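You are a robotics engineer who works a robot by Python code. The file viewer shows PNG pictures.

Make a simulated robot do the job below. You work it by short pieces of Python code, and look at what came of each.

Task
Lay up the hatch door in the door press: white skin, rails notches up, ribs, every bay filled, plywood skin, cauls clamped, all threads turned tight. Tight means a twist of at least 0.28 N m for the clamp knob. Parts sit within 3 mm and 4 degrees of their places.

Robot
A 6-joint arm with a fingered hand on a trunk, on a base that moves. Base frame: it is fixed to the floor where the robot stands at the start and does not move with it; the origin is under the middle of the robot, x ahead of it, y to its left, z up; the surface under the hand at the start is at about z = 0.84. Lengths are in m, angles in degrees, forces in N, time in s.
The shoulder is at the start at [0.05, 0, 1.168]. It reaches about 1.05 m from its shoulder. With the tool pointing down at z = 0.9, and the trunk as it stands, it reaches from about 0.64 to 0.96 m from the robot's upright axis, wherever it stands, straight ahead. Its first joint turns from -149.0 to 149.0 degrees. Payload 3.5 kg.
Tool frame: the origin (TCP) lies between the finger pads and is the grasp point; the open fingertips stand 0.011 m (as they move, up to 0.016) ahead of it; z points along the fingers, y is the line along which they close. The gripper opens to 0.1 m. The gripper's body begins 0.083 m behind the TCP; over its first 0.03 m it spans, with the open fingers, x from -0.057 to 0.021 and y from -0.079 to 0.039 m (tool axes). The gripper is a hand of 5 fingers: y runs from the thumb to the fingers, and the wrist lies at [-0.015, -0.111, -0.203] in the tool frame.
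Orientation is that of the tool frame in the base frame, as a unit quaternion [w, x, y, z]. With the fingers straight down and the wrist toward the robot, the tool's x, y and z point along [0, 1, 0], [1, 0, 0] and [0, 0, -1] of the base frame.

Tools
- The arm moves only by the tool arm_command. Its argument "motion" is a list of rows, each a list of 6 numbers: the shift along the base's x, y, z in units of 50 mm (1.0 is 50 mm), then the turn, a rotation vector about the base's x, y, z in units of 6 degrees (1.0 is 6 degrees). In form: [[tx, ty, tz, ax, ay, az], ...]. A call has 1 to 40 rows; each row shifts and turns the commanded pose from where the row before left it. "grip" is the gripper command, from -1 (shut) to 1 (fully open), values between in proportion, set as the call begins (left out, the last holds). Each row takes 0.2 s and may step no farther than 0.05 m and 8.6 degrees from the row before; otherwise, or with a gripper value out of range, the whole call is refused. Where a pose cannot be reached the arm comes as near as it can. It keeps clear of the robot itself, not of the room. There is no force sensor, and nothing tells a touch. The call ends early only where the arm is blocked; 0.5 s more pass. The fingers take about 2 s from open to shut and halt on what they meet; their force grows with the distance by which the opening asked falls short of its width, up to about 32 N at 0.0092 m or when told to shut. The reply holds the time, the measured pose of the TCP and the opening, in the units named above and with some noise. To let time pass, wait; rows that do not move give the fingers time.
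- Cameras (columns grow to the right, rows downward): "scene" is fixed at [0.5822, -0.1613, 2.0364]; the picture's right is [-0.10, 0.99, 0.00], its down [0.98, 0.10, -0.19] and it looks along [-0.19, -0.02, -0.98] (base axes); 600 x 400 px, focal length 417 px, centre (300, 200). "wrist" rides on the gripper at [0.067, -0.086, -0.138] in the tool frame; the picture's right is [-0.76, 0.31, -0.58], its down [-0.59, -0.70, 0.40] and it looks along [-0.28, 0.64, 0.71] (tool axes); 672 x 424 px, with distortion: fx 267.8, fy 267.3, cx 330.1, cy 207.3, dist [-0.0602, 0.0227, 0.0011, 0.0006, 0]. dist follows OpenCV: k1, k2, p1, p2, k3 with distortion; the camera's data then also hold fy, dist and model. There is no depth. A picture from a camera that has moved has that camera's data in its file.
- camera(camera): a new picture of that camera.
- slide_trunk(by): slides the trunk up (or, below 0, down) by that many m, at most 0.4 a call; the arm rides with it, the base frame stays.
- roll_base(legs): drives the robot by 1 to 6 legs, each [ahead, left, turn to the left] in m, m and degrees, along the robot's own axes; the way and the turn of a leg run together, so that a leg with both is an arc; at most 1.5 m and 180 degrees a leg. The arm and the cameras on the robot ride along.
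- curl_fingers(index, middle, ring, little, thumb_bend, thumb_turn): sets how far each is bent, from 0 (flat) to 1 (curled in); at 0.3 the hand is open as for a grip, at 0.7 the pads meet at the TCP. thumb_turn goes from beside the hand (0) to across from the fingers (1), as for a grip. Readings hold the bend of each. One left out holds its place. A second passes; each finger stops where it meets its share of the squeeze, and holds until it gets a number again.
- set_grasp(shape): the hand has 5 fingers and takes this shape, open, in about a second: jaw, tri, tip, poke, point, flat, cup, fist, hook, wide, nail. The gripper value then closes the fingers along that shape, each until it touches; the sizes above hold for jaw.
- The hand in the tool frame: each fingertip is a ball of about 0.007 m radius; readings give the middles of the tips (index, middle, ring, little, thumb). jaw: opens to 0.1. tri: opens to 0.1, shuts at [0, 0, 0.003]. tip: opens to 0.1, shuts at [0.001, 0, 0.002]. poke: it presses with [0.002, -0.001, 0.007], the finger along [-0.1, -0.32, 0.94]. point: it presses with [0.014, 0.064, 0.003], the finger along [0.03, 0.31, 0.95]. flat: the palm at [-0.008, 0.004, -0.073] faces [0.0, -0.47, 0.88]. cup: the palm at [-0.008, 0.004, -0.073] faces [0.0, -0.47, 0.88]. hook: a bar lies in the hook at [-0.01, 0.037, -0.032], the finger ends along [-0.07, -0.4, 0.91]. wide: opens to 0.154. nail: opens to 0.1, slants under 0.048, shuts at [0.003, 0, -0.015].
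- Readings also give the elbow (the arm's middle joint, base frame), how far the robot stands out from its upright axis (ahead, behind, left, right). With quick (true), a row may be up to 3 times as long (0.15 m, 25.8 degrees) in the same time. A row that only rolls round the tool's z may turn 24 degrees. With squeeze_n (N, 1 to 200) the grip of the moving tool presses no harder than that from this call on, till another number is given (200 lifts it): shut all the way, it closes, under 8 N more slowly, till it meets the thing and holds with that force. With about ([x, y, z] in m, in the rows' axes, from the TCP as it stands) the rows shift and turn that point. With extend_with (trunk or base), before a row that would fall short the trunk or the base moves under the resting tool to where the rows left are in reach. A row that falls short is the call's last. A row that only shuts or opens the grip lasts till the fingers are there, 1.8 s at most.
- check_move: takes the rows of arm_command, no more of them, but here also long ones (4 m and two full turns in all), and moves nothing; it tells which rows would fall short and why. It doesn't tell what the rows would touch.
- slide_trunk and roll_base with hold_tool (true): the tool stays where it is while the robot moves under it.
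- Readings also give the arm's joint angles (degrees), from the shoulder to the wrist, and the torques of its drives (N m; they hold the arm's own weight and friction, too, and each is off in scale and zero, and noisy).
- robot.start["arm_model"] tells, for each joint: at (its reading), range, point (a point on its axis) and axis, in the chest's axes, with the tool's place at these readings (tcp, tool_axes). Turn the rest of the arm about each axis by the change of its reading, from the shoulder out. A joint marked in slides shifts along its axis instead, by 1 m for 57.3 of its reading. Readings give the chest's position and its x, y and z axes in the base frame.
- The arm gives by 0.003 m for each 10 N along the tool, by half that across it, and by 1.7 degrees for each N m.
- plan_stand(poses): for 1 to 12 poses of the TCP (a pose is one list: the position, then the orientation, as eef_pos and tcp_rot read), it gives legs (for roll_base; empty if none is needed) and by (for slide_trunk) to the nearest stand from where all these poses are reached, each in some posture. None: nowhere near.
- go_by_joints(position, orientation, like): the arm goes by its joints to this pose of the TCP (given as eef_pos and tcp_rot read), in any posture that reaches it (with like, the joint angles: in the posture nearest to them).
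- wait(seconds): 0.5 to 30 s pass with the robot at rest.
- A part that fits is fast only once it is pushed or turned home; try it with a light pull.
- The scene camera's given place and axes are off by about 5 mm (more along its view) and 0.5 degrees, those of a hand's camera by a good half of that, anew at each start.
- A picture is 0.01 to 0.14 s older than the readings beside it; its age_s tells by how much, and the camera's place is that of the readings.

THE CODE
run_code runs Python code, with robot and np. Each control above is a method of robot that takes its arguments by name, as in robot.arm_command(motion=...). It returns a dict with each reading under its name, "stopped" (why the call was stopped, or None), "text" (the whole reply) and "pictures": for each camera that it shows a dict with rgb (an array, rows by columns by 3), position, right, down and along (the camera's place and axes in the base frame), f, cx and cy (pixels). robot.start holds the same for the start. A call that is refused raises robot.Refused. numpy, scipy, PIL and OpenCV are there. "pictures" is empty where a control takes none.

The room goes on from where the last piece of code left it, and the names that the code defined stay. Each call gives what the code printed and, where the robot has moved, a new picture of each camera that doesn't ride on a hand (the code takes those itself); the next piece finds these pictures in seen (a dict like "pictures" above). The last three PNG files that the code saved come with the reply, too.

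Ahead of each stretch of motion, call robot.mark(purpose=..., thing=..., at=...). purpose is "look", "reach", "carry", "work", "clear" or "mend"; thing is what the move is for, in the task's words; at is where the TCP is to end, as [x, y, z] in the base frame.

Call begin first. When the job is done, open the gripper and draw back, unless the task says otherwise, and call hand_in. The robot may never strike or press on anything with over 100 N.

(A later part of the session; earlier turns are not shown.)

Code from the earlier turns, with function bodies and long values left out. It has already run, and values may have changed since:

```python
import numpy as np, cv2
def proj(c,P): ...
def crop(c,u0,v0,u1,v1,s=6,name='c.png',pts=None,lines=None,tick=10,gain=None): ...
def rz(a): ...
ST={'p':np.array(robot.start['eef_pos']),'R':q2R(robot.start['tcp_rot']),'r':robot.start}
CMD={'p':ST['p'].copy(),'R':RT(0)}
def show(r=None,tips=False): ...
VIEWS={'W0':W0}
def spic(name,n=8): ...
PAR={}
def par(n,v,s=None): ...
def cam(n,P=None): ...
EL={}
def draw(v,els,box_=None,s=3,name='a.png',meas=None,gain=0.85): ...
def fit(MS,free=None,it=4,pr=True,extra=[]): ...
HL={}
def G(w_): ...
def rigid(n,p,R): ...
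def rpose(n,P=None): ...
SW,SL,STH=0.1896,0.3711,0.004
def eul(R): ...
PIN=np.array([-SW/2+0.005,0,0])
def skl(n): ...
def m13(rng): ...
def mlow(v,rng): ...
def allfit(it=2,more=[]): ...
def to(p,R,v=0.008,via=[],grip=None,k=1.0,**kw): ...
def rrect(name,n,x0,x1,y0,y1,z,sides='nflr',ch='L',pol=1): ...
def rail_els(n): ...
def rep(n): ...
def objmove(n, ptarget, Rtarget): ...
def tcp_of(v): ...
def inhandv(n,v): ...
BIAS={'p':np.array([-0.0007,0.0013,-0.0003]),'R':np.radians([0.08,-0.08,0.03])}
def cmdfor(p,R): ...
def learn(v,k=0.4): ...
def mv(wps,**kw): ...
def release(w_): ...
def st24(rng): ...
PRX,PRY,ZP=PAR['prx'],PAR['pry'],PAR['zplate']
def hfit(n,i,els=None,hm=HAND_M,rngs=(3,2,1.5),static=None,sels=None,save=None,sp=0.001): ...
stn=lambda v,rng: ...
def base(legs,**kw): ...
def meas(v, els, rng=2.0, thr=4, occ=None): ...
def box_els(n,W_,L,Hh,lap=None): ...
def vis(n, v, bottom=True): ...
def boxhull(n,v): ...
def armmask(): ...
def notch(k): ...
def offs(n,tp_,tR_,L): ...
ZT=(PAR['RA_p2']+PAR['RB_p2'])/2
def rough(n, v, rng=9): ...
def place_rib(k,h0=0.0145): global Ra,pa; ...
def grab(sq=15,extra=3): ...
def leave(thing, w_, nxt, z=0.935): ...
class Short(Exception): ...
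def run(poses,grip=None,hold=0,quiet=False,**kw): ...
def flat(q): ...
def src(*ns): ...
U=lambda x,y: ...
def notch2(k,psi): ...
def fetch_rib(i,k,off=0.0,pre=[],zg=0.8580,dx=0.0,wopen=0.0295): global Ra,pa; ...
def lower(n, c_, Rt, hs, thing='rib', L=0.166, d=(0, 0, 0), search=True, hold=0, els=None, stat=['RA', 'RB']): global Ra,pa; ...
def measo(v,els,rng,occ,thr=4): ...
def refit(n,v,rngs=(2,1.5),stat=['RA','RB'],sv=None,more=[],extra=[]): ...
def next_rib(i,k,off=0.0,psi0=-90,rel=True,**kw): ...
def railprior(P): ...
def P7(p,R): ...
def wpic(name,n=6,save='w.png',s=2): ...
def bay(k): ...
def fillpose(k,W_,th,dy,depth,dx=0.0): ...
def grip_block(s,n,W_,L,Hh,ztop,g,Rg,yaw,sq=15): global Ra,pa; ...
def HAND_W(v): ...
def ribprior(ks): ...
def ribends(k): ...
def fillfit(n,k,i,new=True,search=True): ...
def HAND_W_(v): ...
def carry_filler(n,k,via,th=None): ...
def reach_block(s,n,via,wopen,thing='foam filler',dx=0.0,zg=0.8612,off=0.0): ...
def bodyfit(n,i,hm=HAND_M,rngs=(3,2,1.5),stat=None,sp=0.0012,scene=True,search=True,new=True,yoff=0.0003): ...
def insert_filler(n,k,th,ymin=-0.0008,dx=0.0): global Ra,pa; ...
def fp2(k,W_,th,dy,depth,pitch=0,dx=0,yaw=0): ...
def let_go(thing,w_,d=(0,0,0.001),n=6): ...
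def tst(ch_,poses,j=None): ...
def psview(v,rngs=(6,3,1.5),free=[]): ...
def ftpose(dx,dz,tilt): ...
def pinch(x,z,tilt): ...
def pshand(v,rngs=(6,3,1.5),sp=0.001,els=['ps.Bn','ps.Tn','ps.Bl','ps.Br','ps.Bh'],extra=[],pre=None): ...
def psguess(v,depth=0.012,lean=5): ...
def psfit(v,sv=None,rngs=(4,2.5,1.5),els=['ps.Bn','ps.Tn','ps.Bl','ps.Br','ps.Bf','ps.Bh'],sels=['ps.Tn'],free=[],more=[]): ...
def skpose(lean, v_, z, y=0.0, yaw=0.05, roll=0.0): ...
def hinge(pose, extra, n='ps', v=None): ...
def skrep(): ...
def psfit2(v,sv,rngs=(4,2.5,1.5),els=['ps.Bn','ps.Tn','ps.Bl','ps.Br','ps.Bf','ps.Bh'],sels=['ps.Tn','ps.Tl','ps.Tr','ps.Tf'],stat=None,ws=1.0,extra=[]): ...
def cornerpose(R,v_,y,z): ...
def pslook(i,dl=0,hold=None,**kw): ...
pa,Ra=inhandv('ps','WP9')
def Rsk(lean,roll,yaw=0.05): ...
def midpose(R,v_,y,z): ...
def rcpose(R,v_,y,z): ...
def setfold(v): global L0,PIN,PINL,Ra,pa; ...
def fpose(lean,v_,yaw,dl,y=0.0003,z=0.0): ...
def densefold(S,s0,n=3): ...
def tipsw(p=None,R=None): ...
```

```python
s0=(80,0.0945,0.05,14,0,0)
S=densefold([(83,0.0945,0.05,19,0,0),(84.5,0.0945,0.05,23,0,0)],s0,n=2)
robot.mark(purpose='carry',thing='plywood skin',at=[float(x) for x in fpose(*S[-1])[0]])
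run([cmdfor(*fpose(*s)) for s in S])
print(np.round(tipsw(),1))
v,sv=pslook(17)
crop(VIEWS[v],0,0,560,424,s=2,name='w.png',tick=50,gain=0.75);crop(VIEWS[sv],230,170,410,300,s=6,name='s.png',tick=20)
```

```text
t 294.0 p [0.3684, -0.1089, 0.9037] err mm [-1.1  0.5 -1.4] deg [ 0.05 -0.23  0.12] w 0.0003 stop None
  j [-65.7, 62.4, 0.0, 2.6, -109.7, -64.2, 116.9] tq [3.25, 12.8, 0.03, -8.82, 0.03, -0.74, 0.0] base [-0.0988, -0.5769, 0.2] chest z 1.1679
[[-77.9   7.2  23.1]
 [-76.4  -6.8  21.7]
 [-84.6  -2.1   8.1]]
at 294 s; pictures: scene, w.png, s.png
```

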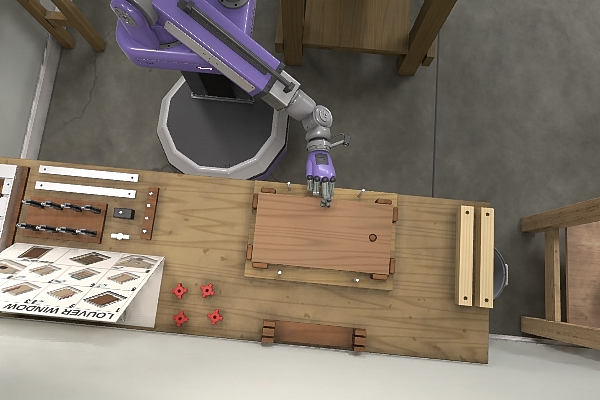

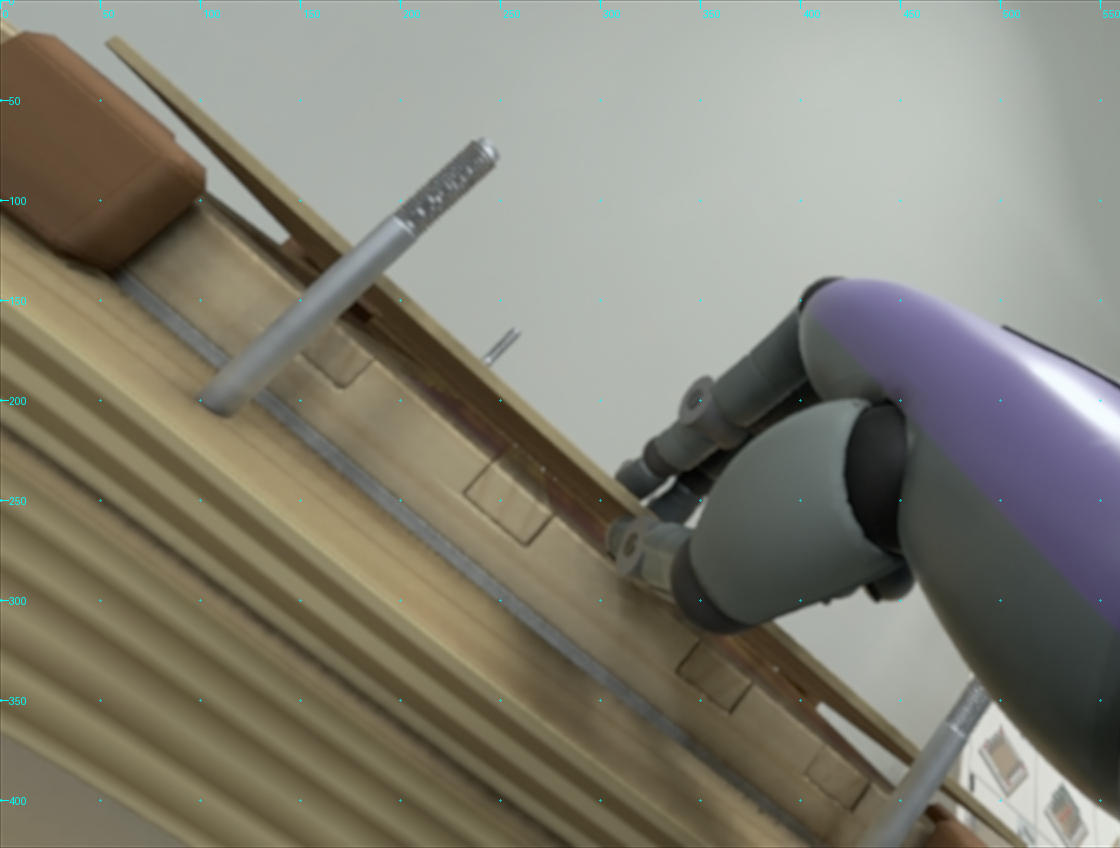

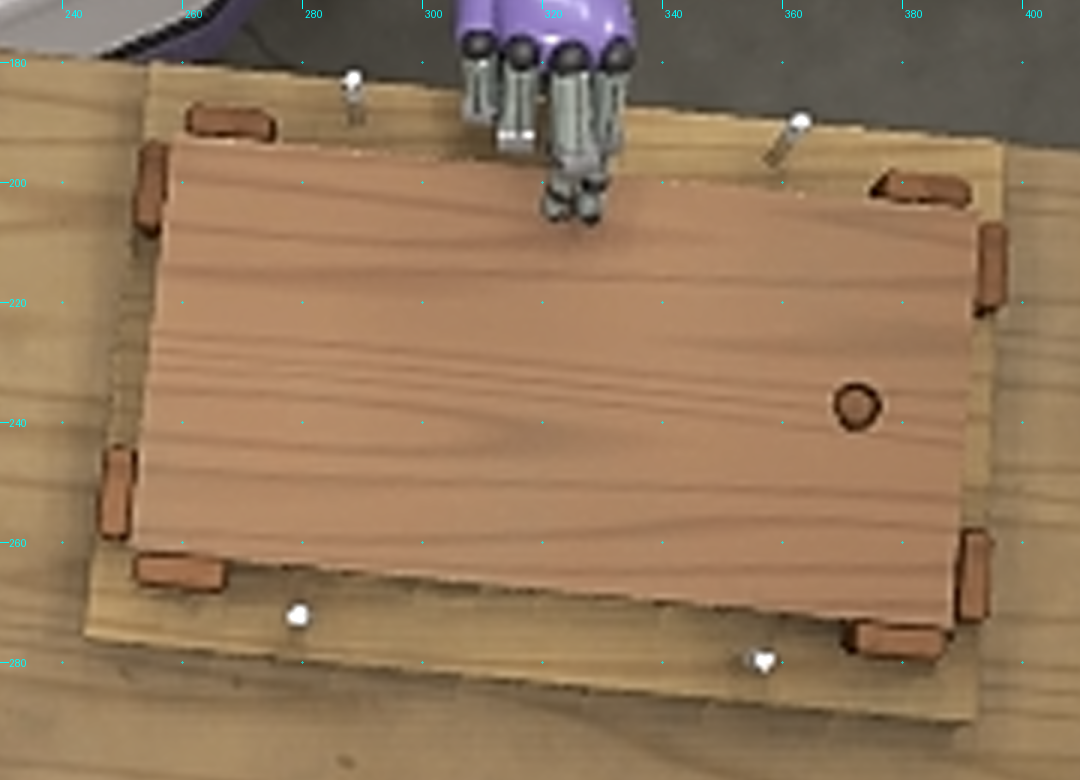

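```python
p0=CMD['p'].copy();R0=CMD['R'].copy()
robot.mark(purpose='clear',thing='plywood skin',at=[float(p0[0]-0.021),float(p0[1]),float(p0[2]-0.003)])
run([(p0+[0.0005,0,0.0018],R0)],grip=G(0.012),hold=4,quiet=True)
print(ST['r']['gripper_width'],np.round(tipsw(),1))
th=tipsw()[2]
p1=CMD['p'].copy()
path=[(-91,8.2),(-96,8.0),(-100,7.0),(-103,4.5),(-107,3.0)]
run([(p1+np.array([a-th[0],0,b-th[2]])/1e3,R0) for a,b in path])
print(np.round(tipsw(),1))
v,sv=pslook(18)
crop(VIEWS[v],0,0,560,424,s=2,name='w.png',tick=50,gain=0.75);crop(VIEWS[sv],230,170,410,300,s=6,name='s.png',tick=20)
```

```text
0.0125 [[-73.7   8.9  28.3]
 [-72.8  -4.7  28.3]
 [-86.7  -1.6   8.5]]
t 297.1 p [0.3473, -0.1081, 0.8991] err mm [-2.5  1.3 -2.3] deg [-0.03 -0.17  0.08] w 0.0135 stop None
  j [-68.0, 61.7, 0.0, 2.4, -108.5, -66.4, 116.9] tq [2.31, 14.6, 0.0, -9.55, -1.05, -0.87, -0.04] base [-0.0988, -0.577, 0.2] chest z 1.1678
[[ -95.     9.9   22.1]
 [ -93.1   -5.2   22. ]
 [-110.7   -2.4   -5. ]]
at 297 s; pictures: scene, w.png, s.png
```

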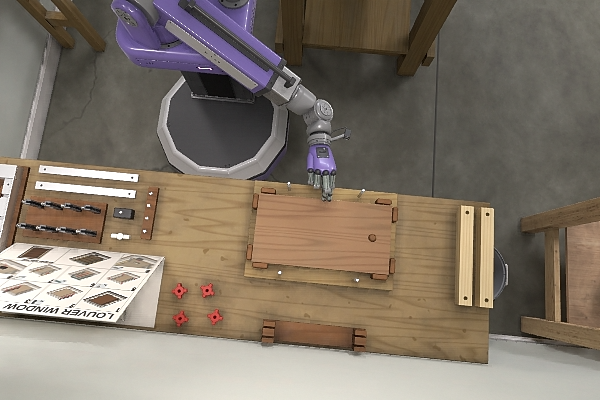

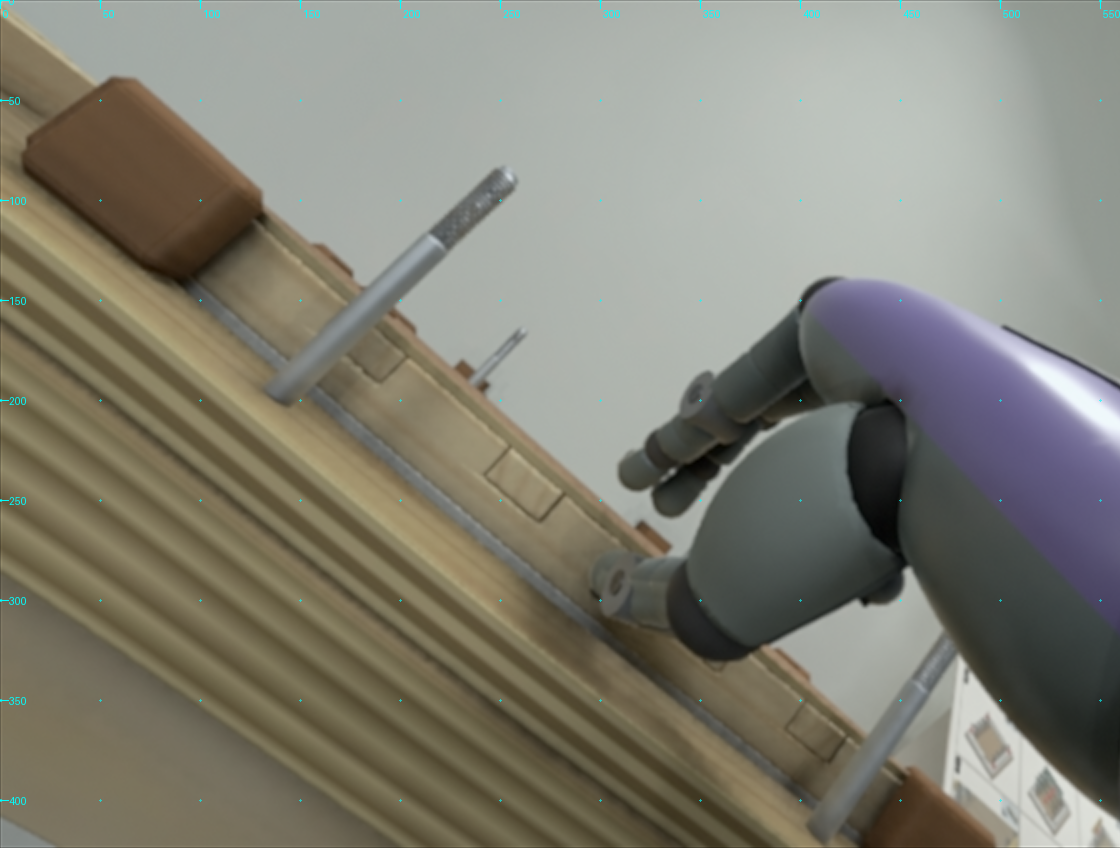

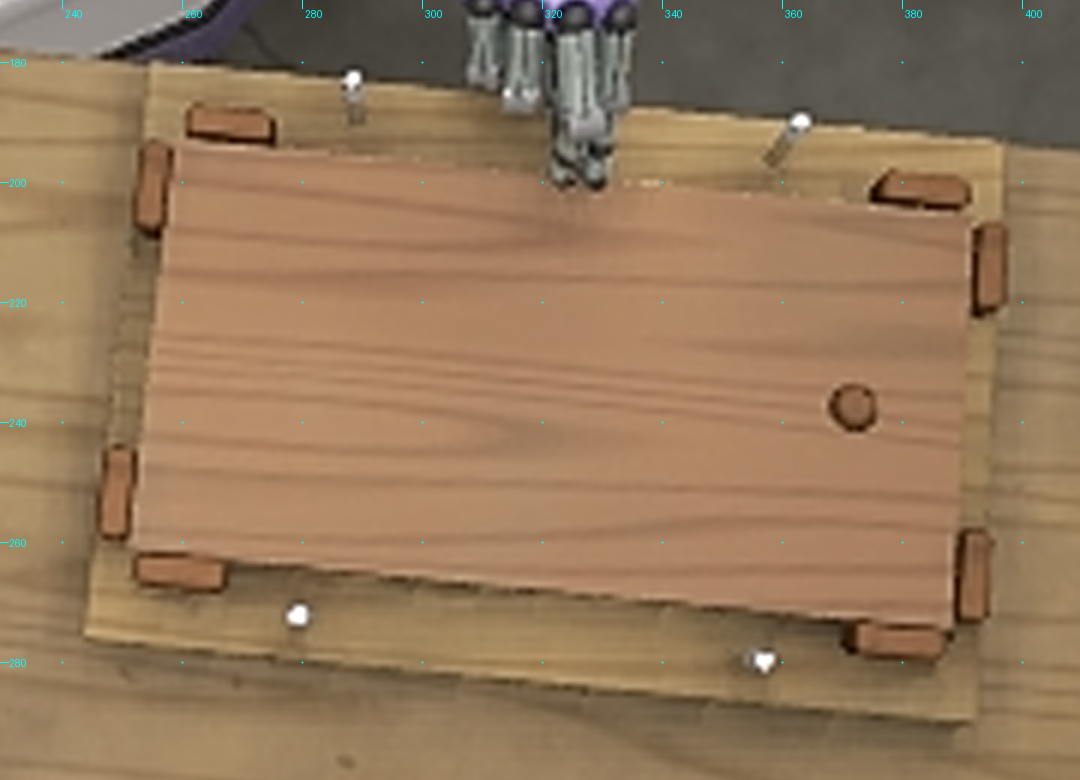

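```python
crop(VIEWS['WP18'],100,70,300,270,s=5,name='w.png',tick=50,gain=0.75)
crop(VIEWS['SP18'],440,190,520,320,s=8,name='s.png',tick=20)
crop(VIEWS['SP18'],165,272,235,338,s=14,name='k.png',tick=20)
print({k:round(float(PAR[k]),4) for k in PAR if k.startswith(('caul','k_','stud','st','kn','cau'))})
print([e for e in EL if e.startswith(('caul','k_','stud'))])
```

```text
{'st0': -0.0018, 'st1': -0.0001, 'st2': 0.0087, 'caul1x': 0.4703, 'caul1y': 0.2924, 'caul1a': 1.5714, 'caul2x': 0.4701, 'caul2y': 0.3492, 'caul2a': 1.5715, 'caulL': 0.2731, 'caulW': 0.0352, 'caulH': 0.1181, 'caulR': 0.0052, 'k_nrx': 0.6432, 'k_nry': -0.4833, 'k_nlx': 0.6347, 'k_nly': -0.4074, 'k_frx': 0.7153, 'k_fry': -0.47, 'k_flx': 0.7024, 'k_fly': -0.3772, 'studU': 0.0949, 'studV': 0.1178, 'studR': 0.0038, 'studz': 0.9419, 'studUr': -0.1051, 'studch': 0.0016}
['caul1.n', 'caul1.f', 'caul1.l', 'caul1.r', 'caul1.h-1', 'caul1.h1', 'caul2.n', 'caul2.f', 'caul2.l', 'caul2.r', 'caul2.h-1', 'caul2.h1', 'k_nr', 'k_nl', 'k_fr', 'k_fl']
at 297 s; pictures: w.png, s.png, k.png
```

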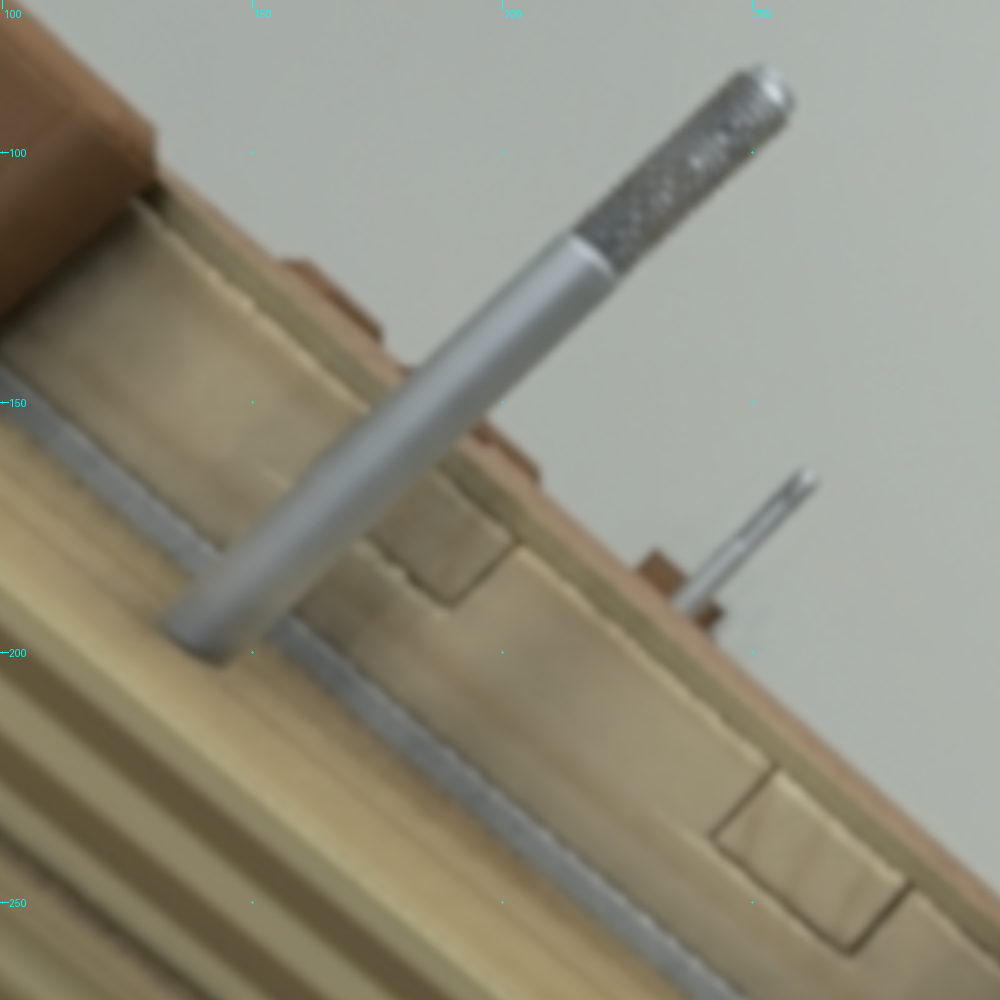

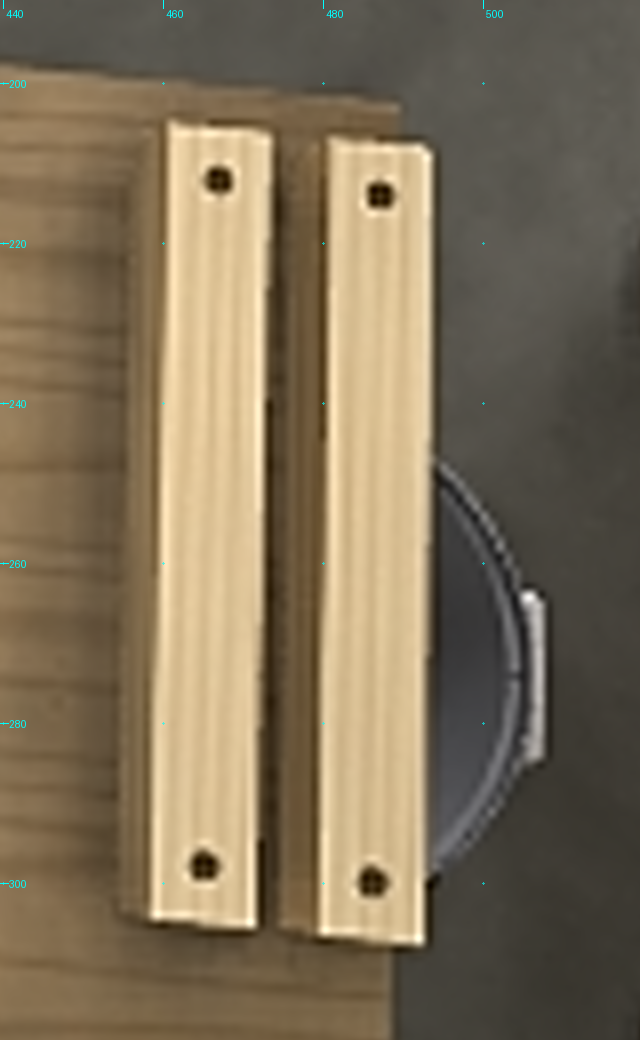

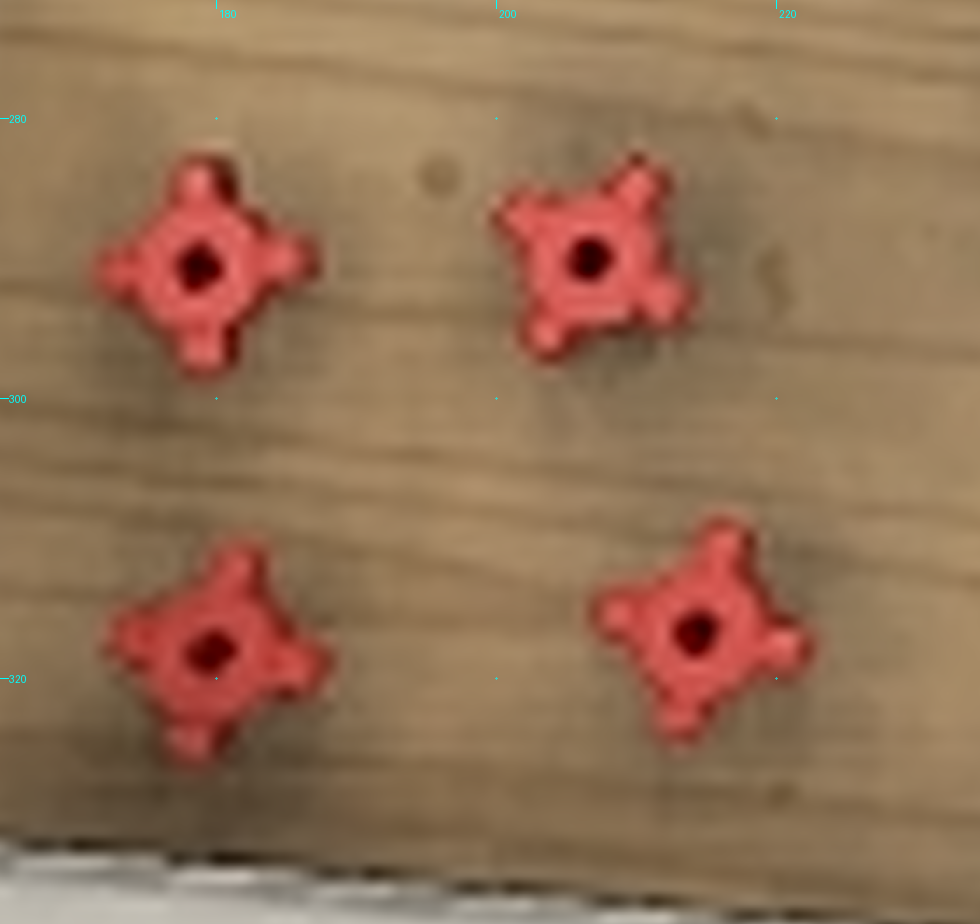

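```python
am=robot.start['arm_model'];print(am)
def seenin(P,minsz=0):
    o=[]
    for v in VIEWS:
        if v[0]!='W':continue
        try:c=cam(v)
        except Exception: c=VIEWS[v]
        d=np.array(P)-c['position'];n=np.linalg.norm(d)
        if d@c['along']/n<0.5: continue
        uv=proj(c,np.array(P))[0]
        if 10<uv[0]<662 and 10<uv[1]<414:o.append((round(n,3),v,np.round(uv).astype(int).tolist(),round(np.degrees(np.arcsin(-d[2]/n)))))
    return sorted(o)
print(seenin([0.635,-0.407,0.85])[:14]);print(seenin([0.35,0.2924,0.86])[:10])
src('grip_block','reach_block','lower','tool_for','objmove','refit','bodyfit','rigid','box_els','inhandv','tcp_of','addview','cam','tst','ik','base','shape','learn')
```

```text
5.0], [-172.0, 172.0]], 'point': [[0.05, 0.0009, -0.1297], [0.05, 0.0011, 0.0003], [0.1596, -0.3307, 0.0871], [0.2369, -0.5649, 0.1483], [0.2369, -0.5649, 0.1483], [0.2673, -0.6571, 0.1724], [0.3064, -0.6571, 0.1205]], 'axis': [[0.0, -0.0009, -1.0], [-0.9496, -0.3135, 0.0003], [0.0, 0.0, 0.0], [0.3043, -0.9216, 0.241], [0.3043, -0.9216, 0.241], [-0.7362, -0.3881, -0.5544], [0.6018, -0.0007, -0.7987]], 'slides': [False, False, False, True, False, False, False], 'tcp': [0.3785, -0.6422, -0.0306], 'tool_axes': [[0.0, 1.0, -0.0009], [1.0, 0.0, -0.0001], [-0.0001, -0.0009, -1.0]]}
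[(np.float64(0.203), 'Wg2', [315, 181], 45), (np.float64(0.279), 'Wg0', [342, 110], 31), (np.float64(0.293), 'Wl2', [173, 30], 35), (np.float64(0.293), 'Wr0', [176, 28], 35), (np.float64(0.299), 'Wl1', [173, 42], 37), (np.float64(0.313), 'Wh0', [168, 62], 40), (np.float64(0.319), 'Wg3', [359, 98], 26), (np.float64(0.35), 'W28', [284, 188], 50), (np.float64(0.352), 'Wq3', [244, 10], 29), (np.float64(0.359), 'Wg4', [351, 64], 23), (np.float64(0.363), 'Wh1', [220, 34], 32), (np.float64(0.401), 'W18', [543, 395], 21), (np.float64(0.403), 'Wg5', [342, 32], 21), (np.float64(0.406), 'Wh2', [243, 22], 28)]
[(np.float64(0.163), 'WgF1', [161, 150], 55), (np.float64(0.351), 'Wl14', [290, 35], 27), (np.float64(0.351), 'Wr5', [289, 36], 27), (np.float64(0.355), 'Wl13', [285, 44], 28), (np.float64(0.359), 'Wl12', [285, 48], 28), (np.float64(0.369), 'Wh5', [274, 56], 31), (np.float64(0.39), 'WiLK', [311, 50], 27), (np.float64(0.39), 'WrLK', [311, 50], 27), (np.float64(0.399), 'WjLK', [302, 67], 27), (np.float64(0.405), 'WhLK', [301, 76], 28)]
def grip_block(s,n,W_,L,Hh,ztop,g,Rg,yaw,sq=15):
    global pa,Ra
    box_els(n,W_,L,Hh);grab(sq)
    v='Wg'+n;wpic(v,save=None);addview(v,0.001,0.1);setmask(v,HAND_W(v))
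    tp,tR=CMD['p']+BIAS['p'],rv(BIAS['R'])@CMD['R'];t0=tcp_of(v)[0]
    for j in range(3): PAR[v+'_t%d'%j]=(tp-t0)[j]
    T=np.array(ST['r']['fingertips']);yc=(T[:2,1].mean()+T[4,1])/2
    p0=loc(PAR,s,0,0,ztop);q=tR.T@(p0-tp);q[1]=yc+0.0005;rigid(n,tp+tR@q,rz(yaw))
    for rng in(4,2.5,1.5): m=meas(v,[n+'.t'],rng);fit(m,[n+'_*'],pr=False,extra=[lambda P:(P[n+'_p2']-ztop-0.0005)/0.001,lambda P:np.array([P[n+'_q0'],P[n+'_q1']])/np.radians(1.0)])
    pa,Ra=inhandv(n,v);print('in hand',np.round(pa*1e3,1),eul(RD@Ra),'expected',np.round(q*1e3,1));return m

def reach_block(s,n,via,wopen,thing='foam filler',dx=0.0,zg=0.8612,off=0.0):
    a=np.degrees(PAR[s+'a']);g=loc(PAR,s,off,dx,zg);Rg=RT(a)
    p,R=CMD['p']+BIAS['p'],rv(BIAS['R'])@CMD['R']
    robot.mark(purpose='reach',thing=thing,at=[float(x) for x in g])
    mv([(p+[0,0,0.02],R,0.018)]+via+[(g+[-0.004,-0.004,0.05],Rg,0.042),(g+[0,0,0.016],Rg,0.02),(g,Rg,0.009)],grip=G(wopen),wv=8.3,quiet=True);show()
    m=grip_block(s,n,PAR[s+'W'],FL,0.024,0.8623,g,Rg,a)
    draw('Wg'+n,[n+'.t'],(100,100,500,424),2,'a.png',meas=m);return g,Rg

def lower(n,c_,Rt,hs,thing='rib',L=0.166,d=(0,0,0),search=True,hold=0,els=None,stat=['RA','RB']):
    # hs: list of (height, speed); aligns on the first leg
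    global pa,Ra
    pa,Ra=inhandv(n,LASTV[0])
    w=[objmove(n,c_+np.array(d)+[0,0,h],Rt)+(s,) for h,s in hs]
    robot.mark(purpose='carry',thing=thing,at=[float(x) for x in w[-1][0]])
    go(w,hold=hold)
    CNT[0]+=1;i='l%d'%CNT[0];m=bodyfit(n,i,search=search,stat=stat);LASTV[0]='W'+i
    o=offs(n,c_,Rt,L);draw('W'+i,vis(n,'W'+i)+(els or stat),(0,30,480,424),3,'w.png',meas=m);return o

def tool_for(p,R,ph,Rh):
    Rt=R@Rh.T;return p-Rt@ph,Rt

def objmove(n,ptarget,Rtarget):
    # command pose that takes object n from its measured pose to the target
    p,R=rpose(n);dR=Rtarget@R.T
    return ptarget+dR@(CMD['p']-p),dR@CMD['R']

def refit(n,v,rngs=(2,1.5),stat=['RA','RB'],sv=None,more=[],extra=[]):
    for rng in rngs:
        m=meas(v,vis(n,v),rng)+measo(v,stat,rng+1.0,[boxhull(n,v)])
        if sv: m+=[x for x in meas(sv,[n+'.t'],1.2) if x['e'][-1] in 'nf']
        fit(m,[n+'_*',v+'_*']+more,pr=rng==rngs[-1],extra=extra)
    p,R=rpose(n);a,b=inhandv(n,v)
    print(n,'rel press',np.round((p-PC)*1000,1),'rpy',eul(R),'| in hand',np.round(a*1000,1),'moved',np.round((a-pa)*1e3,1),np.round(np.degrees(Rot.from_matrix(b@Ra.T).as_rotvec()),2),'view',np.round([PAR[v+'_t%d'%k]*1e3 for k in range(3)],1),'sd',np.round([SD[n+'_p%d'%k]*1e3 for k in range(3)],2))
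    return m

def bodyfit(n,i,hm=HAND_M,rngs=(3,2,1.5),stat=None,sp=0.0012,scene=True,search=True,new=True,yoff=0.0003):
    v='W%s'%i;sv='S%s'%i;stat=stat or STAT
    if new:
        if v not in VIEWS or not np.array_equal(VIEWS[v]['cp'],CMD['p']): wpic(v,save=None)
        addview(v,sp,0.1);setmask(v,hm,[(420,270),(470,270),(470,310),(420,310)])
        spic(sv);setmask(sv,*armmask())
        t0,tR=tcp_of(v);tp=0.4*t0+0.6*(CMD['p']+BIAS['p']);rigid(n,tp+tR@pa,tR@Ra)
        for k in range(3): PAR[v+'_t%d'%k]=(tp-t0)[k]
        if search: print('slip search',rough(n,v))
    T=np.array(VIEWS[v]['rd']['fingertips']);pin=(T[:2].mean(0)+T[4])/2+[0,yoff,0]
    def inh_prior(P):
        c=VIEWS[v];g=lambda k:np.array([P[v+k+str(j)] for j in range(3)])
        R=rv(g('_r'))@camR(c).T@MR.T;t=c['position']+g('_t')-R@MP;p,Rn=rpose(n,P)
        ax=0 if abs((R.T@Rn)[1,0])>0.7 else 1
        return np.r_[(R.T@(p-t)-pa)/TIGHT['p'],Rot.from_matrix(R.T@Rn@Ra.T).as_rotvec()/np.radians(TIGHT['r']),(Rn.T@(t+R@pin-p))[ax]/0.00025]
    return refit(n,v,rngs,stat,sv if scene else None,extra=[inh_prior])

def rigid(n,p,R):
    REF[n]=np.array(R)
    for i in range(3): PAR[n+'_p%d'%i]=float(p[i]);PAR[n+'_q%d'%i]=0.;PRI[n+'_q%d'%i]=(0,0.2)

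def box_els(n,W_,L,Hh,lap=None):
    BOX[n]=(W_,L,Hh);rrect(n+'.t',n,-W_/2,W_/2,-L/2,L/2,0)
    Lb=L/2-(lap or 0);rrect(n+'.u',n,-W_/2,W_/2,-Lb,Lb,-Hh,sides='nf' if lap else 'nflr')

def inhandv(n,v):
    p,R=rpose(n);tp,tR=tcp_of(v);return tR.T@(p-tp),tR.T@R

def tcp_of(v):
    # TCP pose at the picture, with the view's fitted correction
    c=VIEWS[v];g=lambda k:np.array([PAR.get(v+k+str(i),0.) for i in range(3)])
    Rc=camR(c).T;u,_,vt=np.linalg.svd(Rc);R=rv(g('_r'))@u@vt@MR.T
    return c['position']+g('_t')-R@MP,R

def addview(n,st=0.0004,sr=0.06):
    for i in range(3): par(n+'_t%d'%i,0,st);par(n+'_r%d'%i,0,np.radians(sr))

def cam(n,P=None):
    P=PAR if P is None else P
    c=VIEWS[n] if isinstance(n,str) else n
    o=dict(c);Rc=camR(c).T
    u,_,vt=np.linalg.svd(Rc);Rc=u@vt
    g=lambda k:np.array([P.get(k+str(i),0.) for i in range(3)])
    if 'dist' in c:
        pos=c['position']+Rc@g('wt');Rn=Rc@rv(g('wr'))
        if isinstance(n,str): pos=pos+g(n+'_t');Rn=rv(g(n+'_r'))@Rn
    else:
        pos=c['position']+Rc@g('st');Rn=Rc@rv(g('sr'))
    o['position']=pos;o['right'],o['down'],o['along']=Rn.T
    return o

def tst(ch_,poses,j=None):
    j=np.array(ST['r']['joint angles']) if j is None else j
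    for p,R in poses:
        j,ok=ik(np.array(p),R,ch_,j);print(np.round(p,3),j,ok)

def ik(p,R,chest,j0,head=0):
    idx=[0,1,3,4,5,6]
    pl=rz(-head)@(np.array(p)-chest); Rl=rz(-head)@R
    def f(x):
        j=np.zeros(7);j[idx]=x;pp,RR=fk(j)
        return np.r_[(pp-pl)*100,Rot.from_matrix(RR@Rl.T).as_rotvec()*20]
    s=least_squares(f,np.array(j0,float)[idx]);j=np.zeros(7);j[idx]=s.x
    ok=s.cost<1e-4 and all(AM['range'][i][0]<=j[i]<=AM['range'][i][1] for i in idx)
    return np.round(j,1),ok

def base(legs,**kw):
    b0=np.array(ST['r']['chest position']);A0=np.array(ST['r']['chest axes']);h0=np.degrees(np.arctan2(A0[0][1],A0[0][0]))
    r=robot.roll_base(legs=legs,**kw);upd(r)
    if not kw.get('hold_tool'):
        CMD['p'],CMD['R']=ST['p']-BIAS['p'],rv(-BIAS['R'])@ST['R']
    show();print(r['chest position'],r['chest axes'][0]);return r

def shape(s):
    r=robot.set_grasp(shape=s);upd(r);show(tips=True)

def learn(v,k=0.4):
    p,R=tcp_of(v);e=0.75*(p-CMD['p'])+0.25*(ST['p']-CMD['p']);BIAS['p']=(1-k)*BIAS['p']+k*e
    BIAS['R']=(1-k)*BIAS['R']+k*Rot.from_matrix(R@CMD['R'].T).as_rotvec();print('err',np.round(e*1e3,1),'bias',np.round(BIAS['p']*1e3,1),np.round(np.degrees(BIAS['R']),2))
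at 297 s; pictures: none, as the robot has not moved
```

```python
am=robot.start['arm_model']
TA=np.array(am['tool_axes']);print('j6 axis in tool',TA@np.array(am['axis'][6]),'point',TA@(np.array(am['point'][6])-am['tcp']))
crop(VIEWS['Wg0'],270,60,470,190,s=6,name='a.png',tick=20,gain=0.75)
crop(VIEWS['Wg2'],230,110,430,240,s=6,name='b.png',tick=20,gain=0.75)
crop(VIEWS['WgF1'],0,0,500,330,s=2,name='c.png',tick=50,gain=0.8)
print([ (v,np.round(VIEWS[v]['position'],3)) for v in('Wg0','Wg2','WP4','WP3','WP2')])
```

```text
j6 axis in tool [1.8830000e-05 6.0187987e-01 7.9864045e-01] point [-0.01503599 -0.07211511 -0.15107938]
[('Wg0', array([ 0.391, -0.392,  0.996])), ('Wg2', array([ 0.494, -0.366,  0.997])), ('WP4', array([ 0.554, -0.044,  1.274])), ('WP3', array([ 0.585, -0.042,  1.101])), ('WP2', array([ 0.583, -0.044,  1.092]))]
at 297 s; pictures: a.png, b.png, c.png
```

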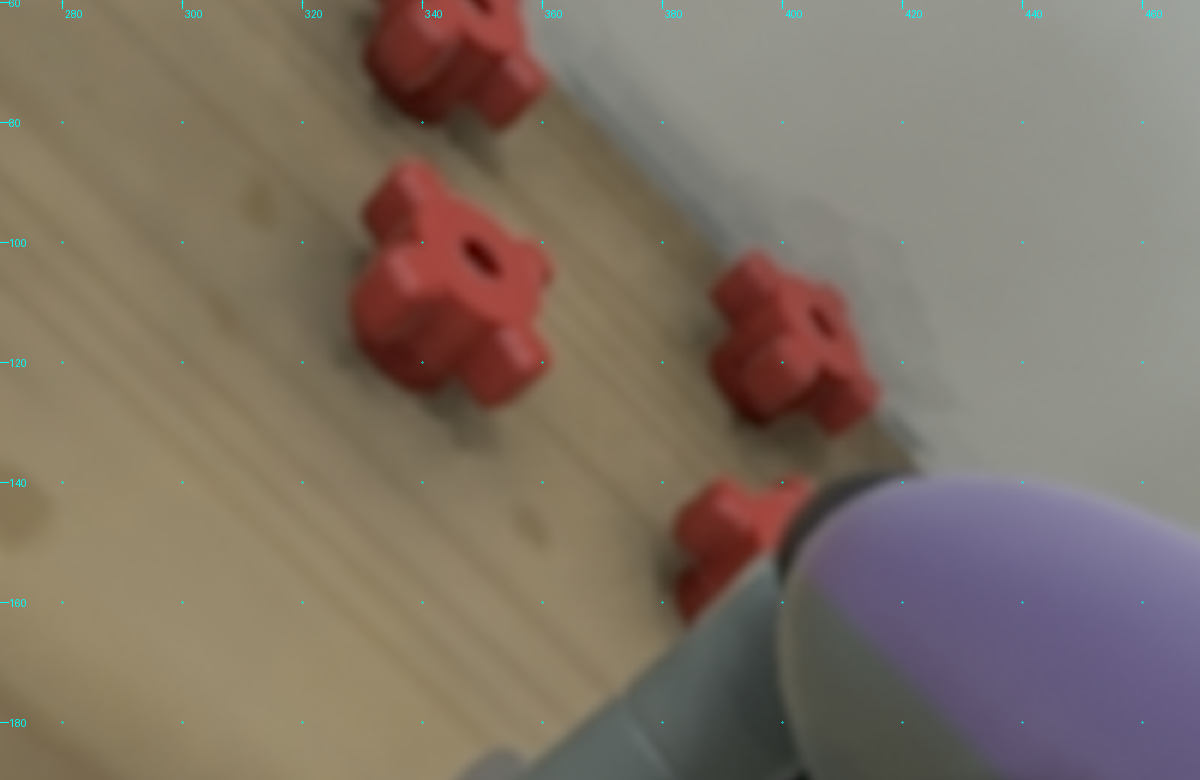

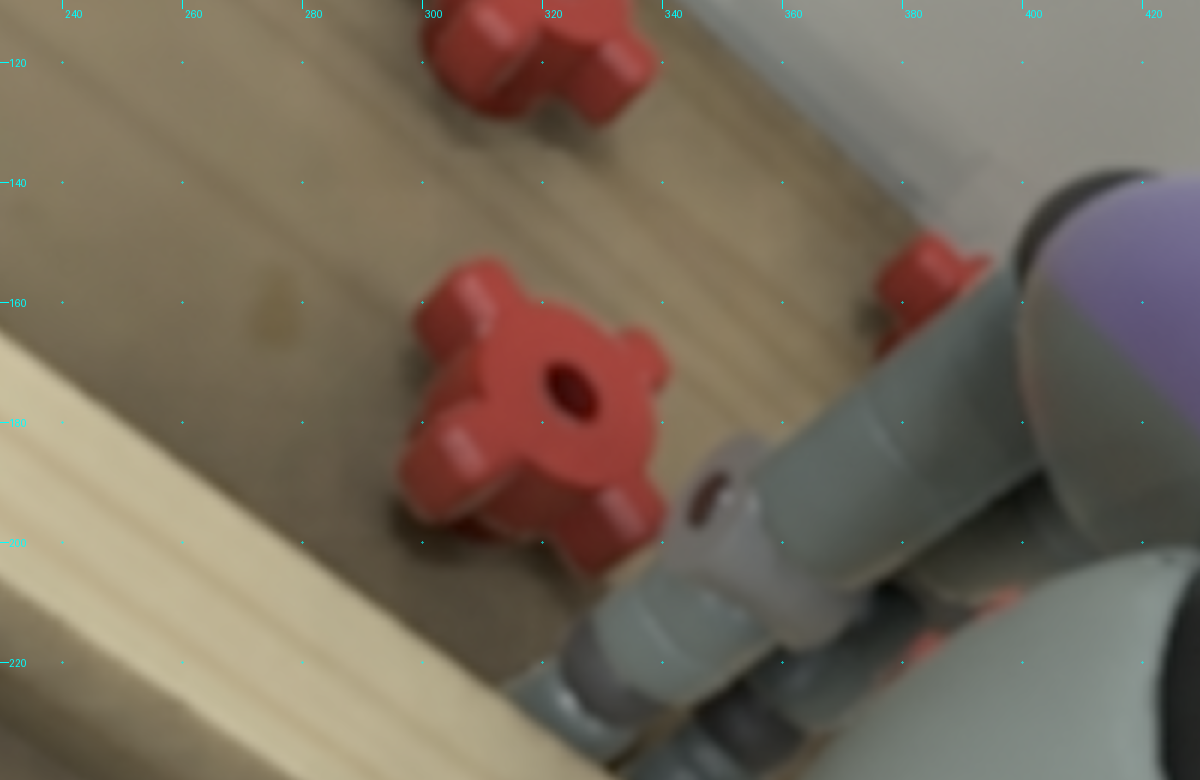

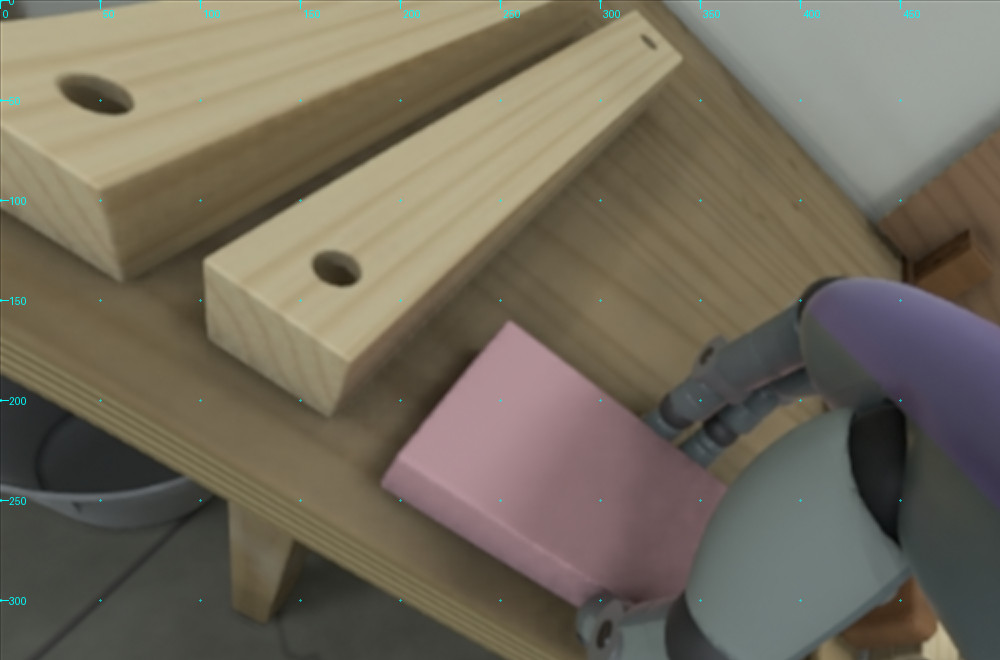

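```python
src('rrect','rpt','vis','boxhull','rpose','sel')
print(list(HL)); print(EL['ps.Th'].keys(), EL['ps.Th']['m'])
par('cL',0.2731,0.002);par('cW',0.0352,0.001);par('cH',0.030,0.01);par('cP',0.1178,0.0005);par('cR',0.0052,0.001)
def caul_els(n):
    def seg(a,b):
        def f(P,t):
            p,R=rpose(n,P);S_=np.array([P['cL']/2,P['cW']/2,P['cH']]);A=np.array(a)*S_;B=np.array(b)*S_
            return p+(A+np.asarray(t)[:,None]*(B-A))@R.T
        return f
    D={}
    for lv,z in(('t',0),('u',-1)):
        D[lv+'n']=((-1,-1,z),(-1,1,z));D[lv+'f']=((1,-1,z),(1,1,z));D[lv+'r']=((-1,-1,z),(1,-1,z));D[lv+'l']=((-1,1,z),(1,1,z))
    for a,x in(('n',-1),('f',1)):
        for b,y in(('r',-1),('l',1)): D['v'+a+b]=((x,y,0),(x,y,-1))
    for k,(a,b) in D.items(): EL[n+'.'+k]=dict(EL['ps.Tn'],f=seg(a,b))
    for a,x in(('n',-1),('f',1)):
        def f(P,t,x=x):
            p,R=rpose(n,P);t=np.asarray(t)*2*np.pi
            return p+np.c_[x*P['cP']+P['cR']*np.cos(t),P['cR']*np.sin(t),0*t]@R.T
        EL[n+'.h'+a]=dict(EL['ps.Th'],f=f)
def cvis(n,v):
    p,R=rpose(n);q=R.T@(cam(v)['position']-p);o=['tn','tf','tl','tr','hn','hf']
    fx='n' if q[0]<-PAR['cL']/2-0.01 else 'f' if q[0]>PAR['cL']/2+0.01 else None
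    fy='r' if q[1]<-PAR['cW']/2-0.01 else 'l' if q[1]>PAR['cW']/2+0.01 else None
    if fx: o+=['u'+fx,'v'+fx+'r','v'+fx+'l']
    if fy: o+=['u'+fy,'vn'+fy,'vf'+fy]
    return [n+'.'+k for k in dict.fromkeys(o)]
for n,s in(('C1','caul1'),('C2','caul2')):
    rigid(n,[PAR[s+'x'],PAR[s+'y'],0.8723],rz(np.degrees(PAR[s+'a'])-90));caul_els(n)
draw('WgF1',cvis('C1','WgF1')+cvis('C2','WgF1'),(0,0,360,230),3,'a.png')
```

```text
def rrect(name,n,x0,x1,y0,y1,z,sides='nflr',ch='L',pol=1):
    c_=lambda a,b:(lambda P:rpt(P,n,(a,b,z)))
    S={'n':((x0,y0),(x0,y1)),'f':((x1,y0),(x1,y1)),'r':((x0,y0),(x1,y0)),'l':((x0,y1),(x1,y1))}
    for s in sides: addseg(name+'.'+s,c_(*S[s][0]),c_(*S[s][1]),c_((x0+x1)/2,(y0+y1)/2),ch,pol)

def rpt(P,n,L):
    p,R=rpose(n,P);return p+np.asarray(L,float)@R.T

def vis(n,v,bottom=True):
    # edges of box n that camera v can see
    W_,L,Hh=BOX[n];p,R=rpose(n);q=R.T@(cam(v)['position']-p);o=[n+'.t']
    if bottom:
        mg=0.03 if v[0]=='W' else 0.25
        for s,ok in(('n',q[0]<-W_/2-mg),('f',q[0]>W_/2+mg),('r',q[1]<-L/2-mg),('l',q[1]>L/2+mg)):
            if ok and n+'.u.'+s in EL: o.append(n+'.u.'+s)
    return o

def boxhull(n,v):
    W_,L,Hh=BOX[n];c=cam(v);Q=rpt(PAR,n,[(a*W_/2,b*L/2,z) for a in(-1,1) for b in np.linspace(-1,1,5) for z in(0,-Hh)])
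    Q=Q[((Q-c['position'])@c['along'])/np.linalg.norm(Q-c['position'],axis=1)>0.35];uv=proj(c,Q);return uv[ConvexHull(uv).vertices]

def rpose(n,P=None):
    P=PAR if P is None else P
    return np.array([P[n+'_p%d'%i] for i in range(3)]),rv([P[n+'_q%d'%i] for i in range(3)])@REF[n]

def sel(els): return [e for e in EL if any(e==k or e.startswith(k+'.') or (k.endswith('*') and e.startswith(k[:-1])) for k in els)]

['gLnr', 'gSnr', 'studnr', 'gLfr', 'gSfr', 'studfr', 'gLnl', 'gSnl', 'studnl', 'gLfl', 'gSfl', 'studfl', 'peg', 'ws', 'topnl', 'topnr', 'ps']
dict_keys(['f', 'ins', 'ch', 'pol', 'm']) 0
at 297 s; pictures: a.png
```

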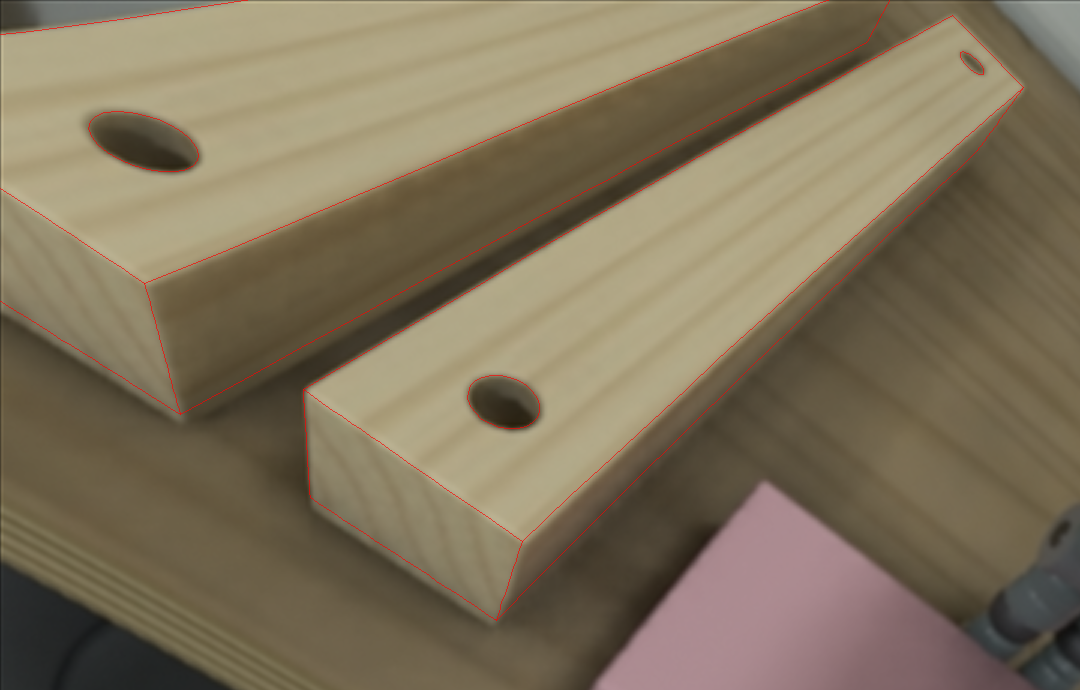

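```python
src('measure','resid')
PAR['cH']=0.033
for rng in(3,2,1.5):
    m=meas('WgF1',cvis('C1','WgF1')+cvis('C2','WgF1'),rng)+meas('SP18',['C1.t*','C1.h*','C2.t*','C2.h*'],1.2,thr=6)
    fit(m,['C1_*','C2_*','cL','cW','cH','cR','WgF1_*'],extra=[lambda P:np.array([P['C1_q0'],P['C1_q1'],P['C2_q0'],P['C2_q1']])/0.0005,lambda P:(P['C1_p2']-P['C2_p2'])/0.0001])
print({k:round(PAR[k]*1e3,2) for k in('cL','cW','cH','cR','cP')},[np.round(PAR['WgF1_t%d'%k]*1e3,2) for k in range(3)])
for n in('C1','C2'):print(n,np.round(rpose(n)[0],4),eul(rpose(n)[1]))
print(' | '.join('%s %s %d %.2f'%(x['v'][0],x['e'],len(x['r']),np.median(x['r'])) for x in m))
draw('WgF1',cvis('C1','WgF1')+cvis('C2','WgF1'),(0,0,360,230),3,'a.png',meas=m)
```

```text
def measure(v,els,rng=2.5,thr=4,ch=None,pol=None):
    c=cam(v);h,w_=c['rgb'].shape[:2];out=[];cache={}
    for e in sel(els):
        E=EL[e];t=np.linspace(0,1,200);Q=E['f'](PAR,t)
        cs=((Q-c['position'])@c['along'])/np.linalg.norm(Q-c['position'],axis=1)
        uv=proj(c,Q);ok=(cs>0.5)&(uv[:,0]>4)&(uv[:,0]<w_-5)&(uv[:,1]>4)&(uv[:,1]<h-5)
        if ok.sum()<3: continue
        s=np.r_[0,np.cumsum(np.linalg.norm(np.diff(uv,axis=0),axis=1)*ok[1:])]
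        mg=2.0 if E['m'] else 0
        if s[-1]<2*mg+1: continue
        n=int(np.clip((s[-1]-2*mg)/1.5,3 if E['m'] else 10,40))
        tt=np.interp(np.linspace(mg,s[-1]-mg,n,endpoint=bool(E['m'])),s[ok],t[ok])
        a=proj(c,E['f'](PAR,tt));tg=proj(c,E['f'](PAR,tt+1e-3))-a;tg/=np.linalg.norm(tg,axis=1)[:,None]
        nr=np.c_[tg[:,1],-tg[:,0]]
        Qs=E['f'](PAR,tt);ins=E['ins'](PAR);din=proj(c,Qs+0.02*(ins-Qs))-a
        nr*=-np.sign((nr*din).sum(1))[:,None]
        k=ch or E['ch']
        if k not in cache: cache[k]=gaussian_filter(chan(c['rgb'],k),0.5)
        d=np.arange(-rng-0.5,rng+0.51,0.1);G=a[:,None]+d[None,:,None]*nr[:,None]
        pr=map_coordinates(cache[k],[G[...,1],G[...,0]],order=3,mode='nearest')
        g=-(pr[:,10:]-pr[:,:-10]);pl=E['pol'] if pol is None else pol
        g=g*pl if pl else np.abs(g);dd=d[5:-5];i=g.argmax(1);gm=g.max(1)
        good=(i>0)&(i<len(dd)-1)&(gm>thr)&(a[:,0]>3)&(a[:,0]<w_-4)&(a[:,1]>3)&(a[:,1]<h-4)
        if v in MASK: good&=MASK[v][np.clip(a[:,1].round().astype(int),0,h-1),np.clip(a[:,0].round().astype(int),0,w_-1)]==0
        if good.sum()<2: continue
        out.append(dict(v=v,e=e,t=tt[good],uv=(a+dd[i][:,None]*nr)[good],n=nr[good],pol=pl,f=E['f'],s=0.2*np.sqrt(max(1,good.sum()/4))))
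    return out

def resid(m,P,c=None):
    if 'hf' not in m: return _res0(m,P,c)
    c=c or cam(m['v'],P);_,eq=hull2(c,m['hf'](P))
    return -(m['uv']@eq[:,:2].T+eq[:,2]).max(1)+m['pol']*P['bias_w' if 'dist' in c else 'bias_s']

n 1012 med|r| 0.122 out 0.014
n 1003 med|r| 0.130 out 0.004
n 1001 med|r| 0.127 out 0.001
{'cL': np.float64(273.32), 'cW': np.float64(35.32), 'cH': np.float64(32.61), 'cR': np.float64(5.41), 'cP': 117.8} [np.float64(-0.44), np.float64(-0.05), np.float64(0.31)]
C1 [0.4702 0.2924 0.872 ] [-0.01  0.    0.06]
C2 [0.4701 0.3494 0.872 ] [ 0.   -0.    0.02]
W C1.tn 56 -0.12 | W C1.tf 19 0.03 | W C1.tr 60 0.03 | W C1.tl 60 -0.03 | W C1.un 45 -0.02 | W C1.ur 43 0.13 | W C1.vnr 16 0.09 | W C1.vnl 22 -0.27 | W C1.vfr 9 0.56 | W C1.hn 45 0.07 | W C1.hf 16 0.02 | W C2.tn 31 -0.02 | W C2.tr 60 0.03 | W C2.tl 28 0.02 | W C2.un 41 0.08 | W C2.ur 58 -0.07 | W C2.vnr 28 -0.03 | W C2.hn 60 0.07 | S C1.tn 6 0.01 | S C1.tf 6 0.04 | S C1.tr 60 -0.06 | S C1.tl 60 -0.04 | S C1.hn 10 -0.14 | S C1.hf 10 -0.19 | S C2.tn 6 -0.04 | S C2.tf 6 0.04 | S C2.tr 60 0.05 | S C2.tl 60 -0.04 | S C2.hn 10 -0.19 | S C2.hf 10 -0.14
at 297 s; pictures: a.png
```

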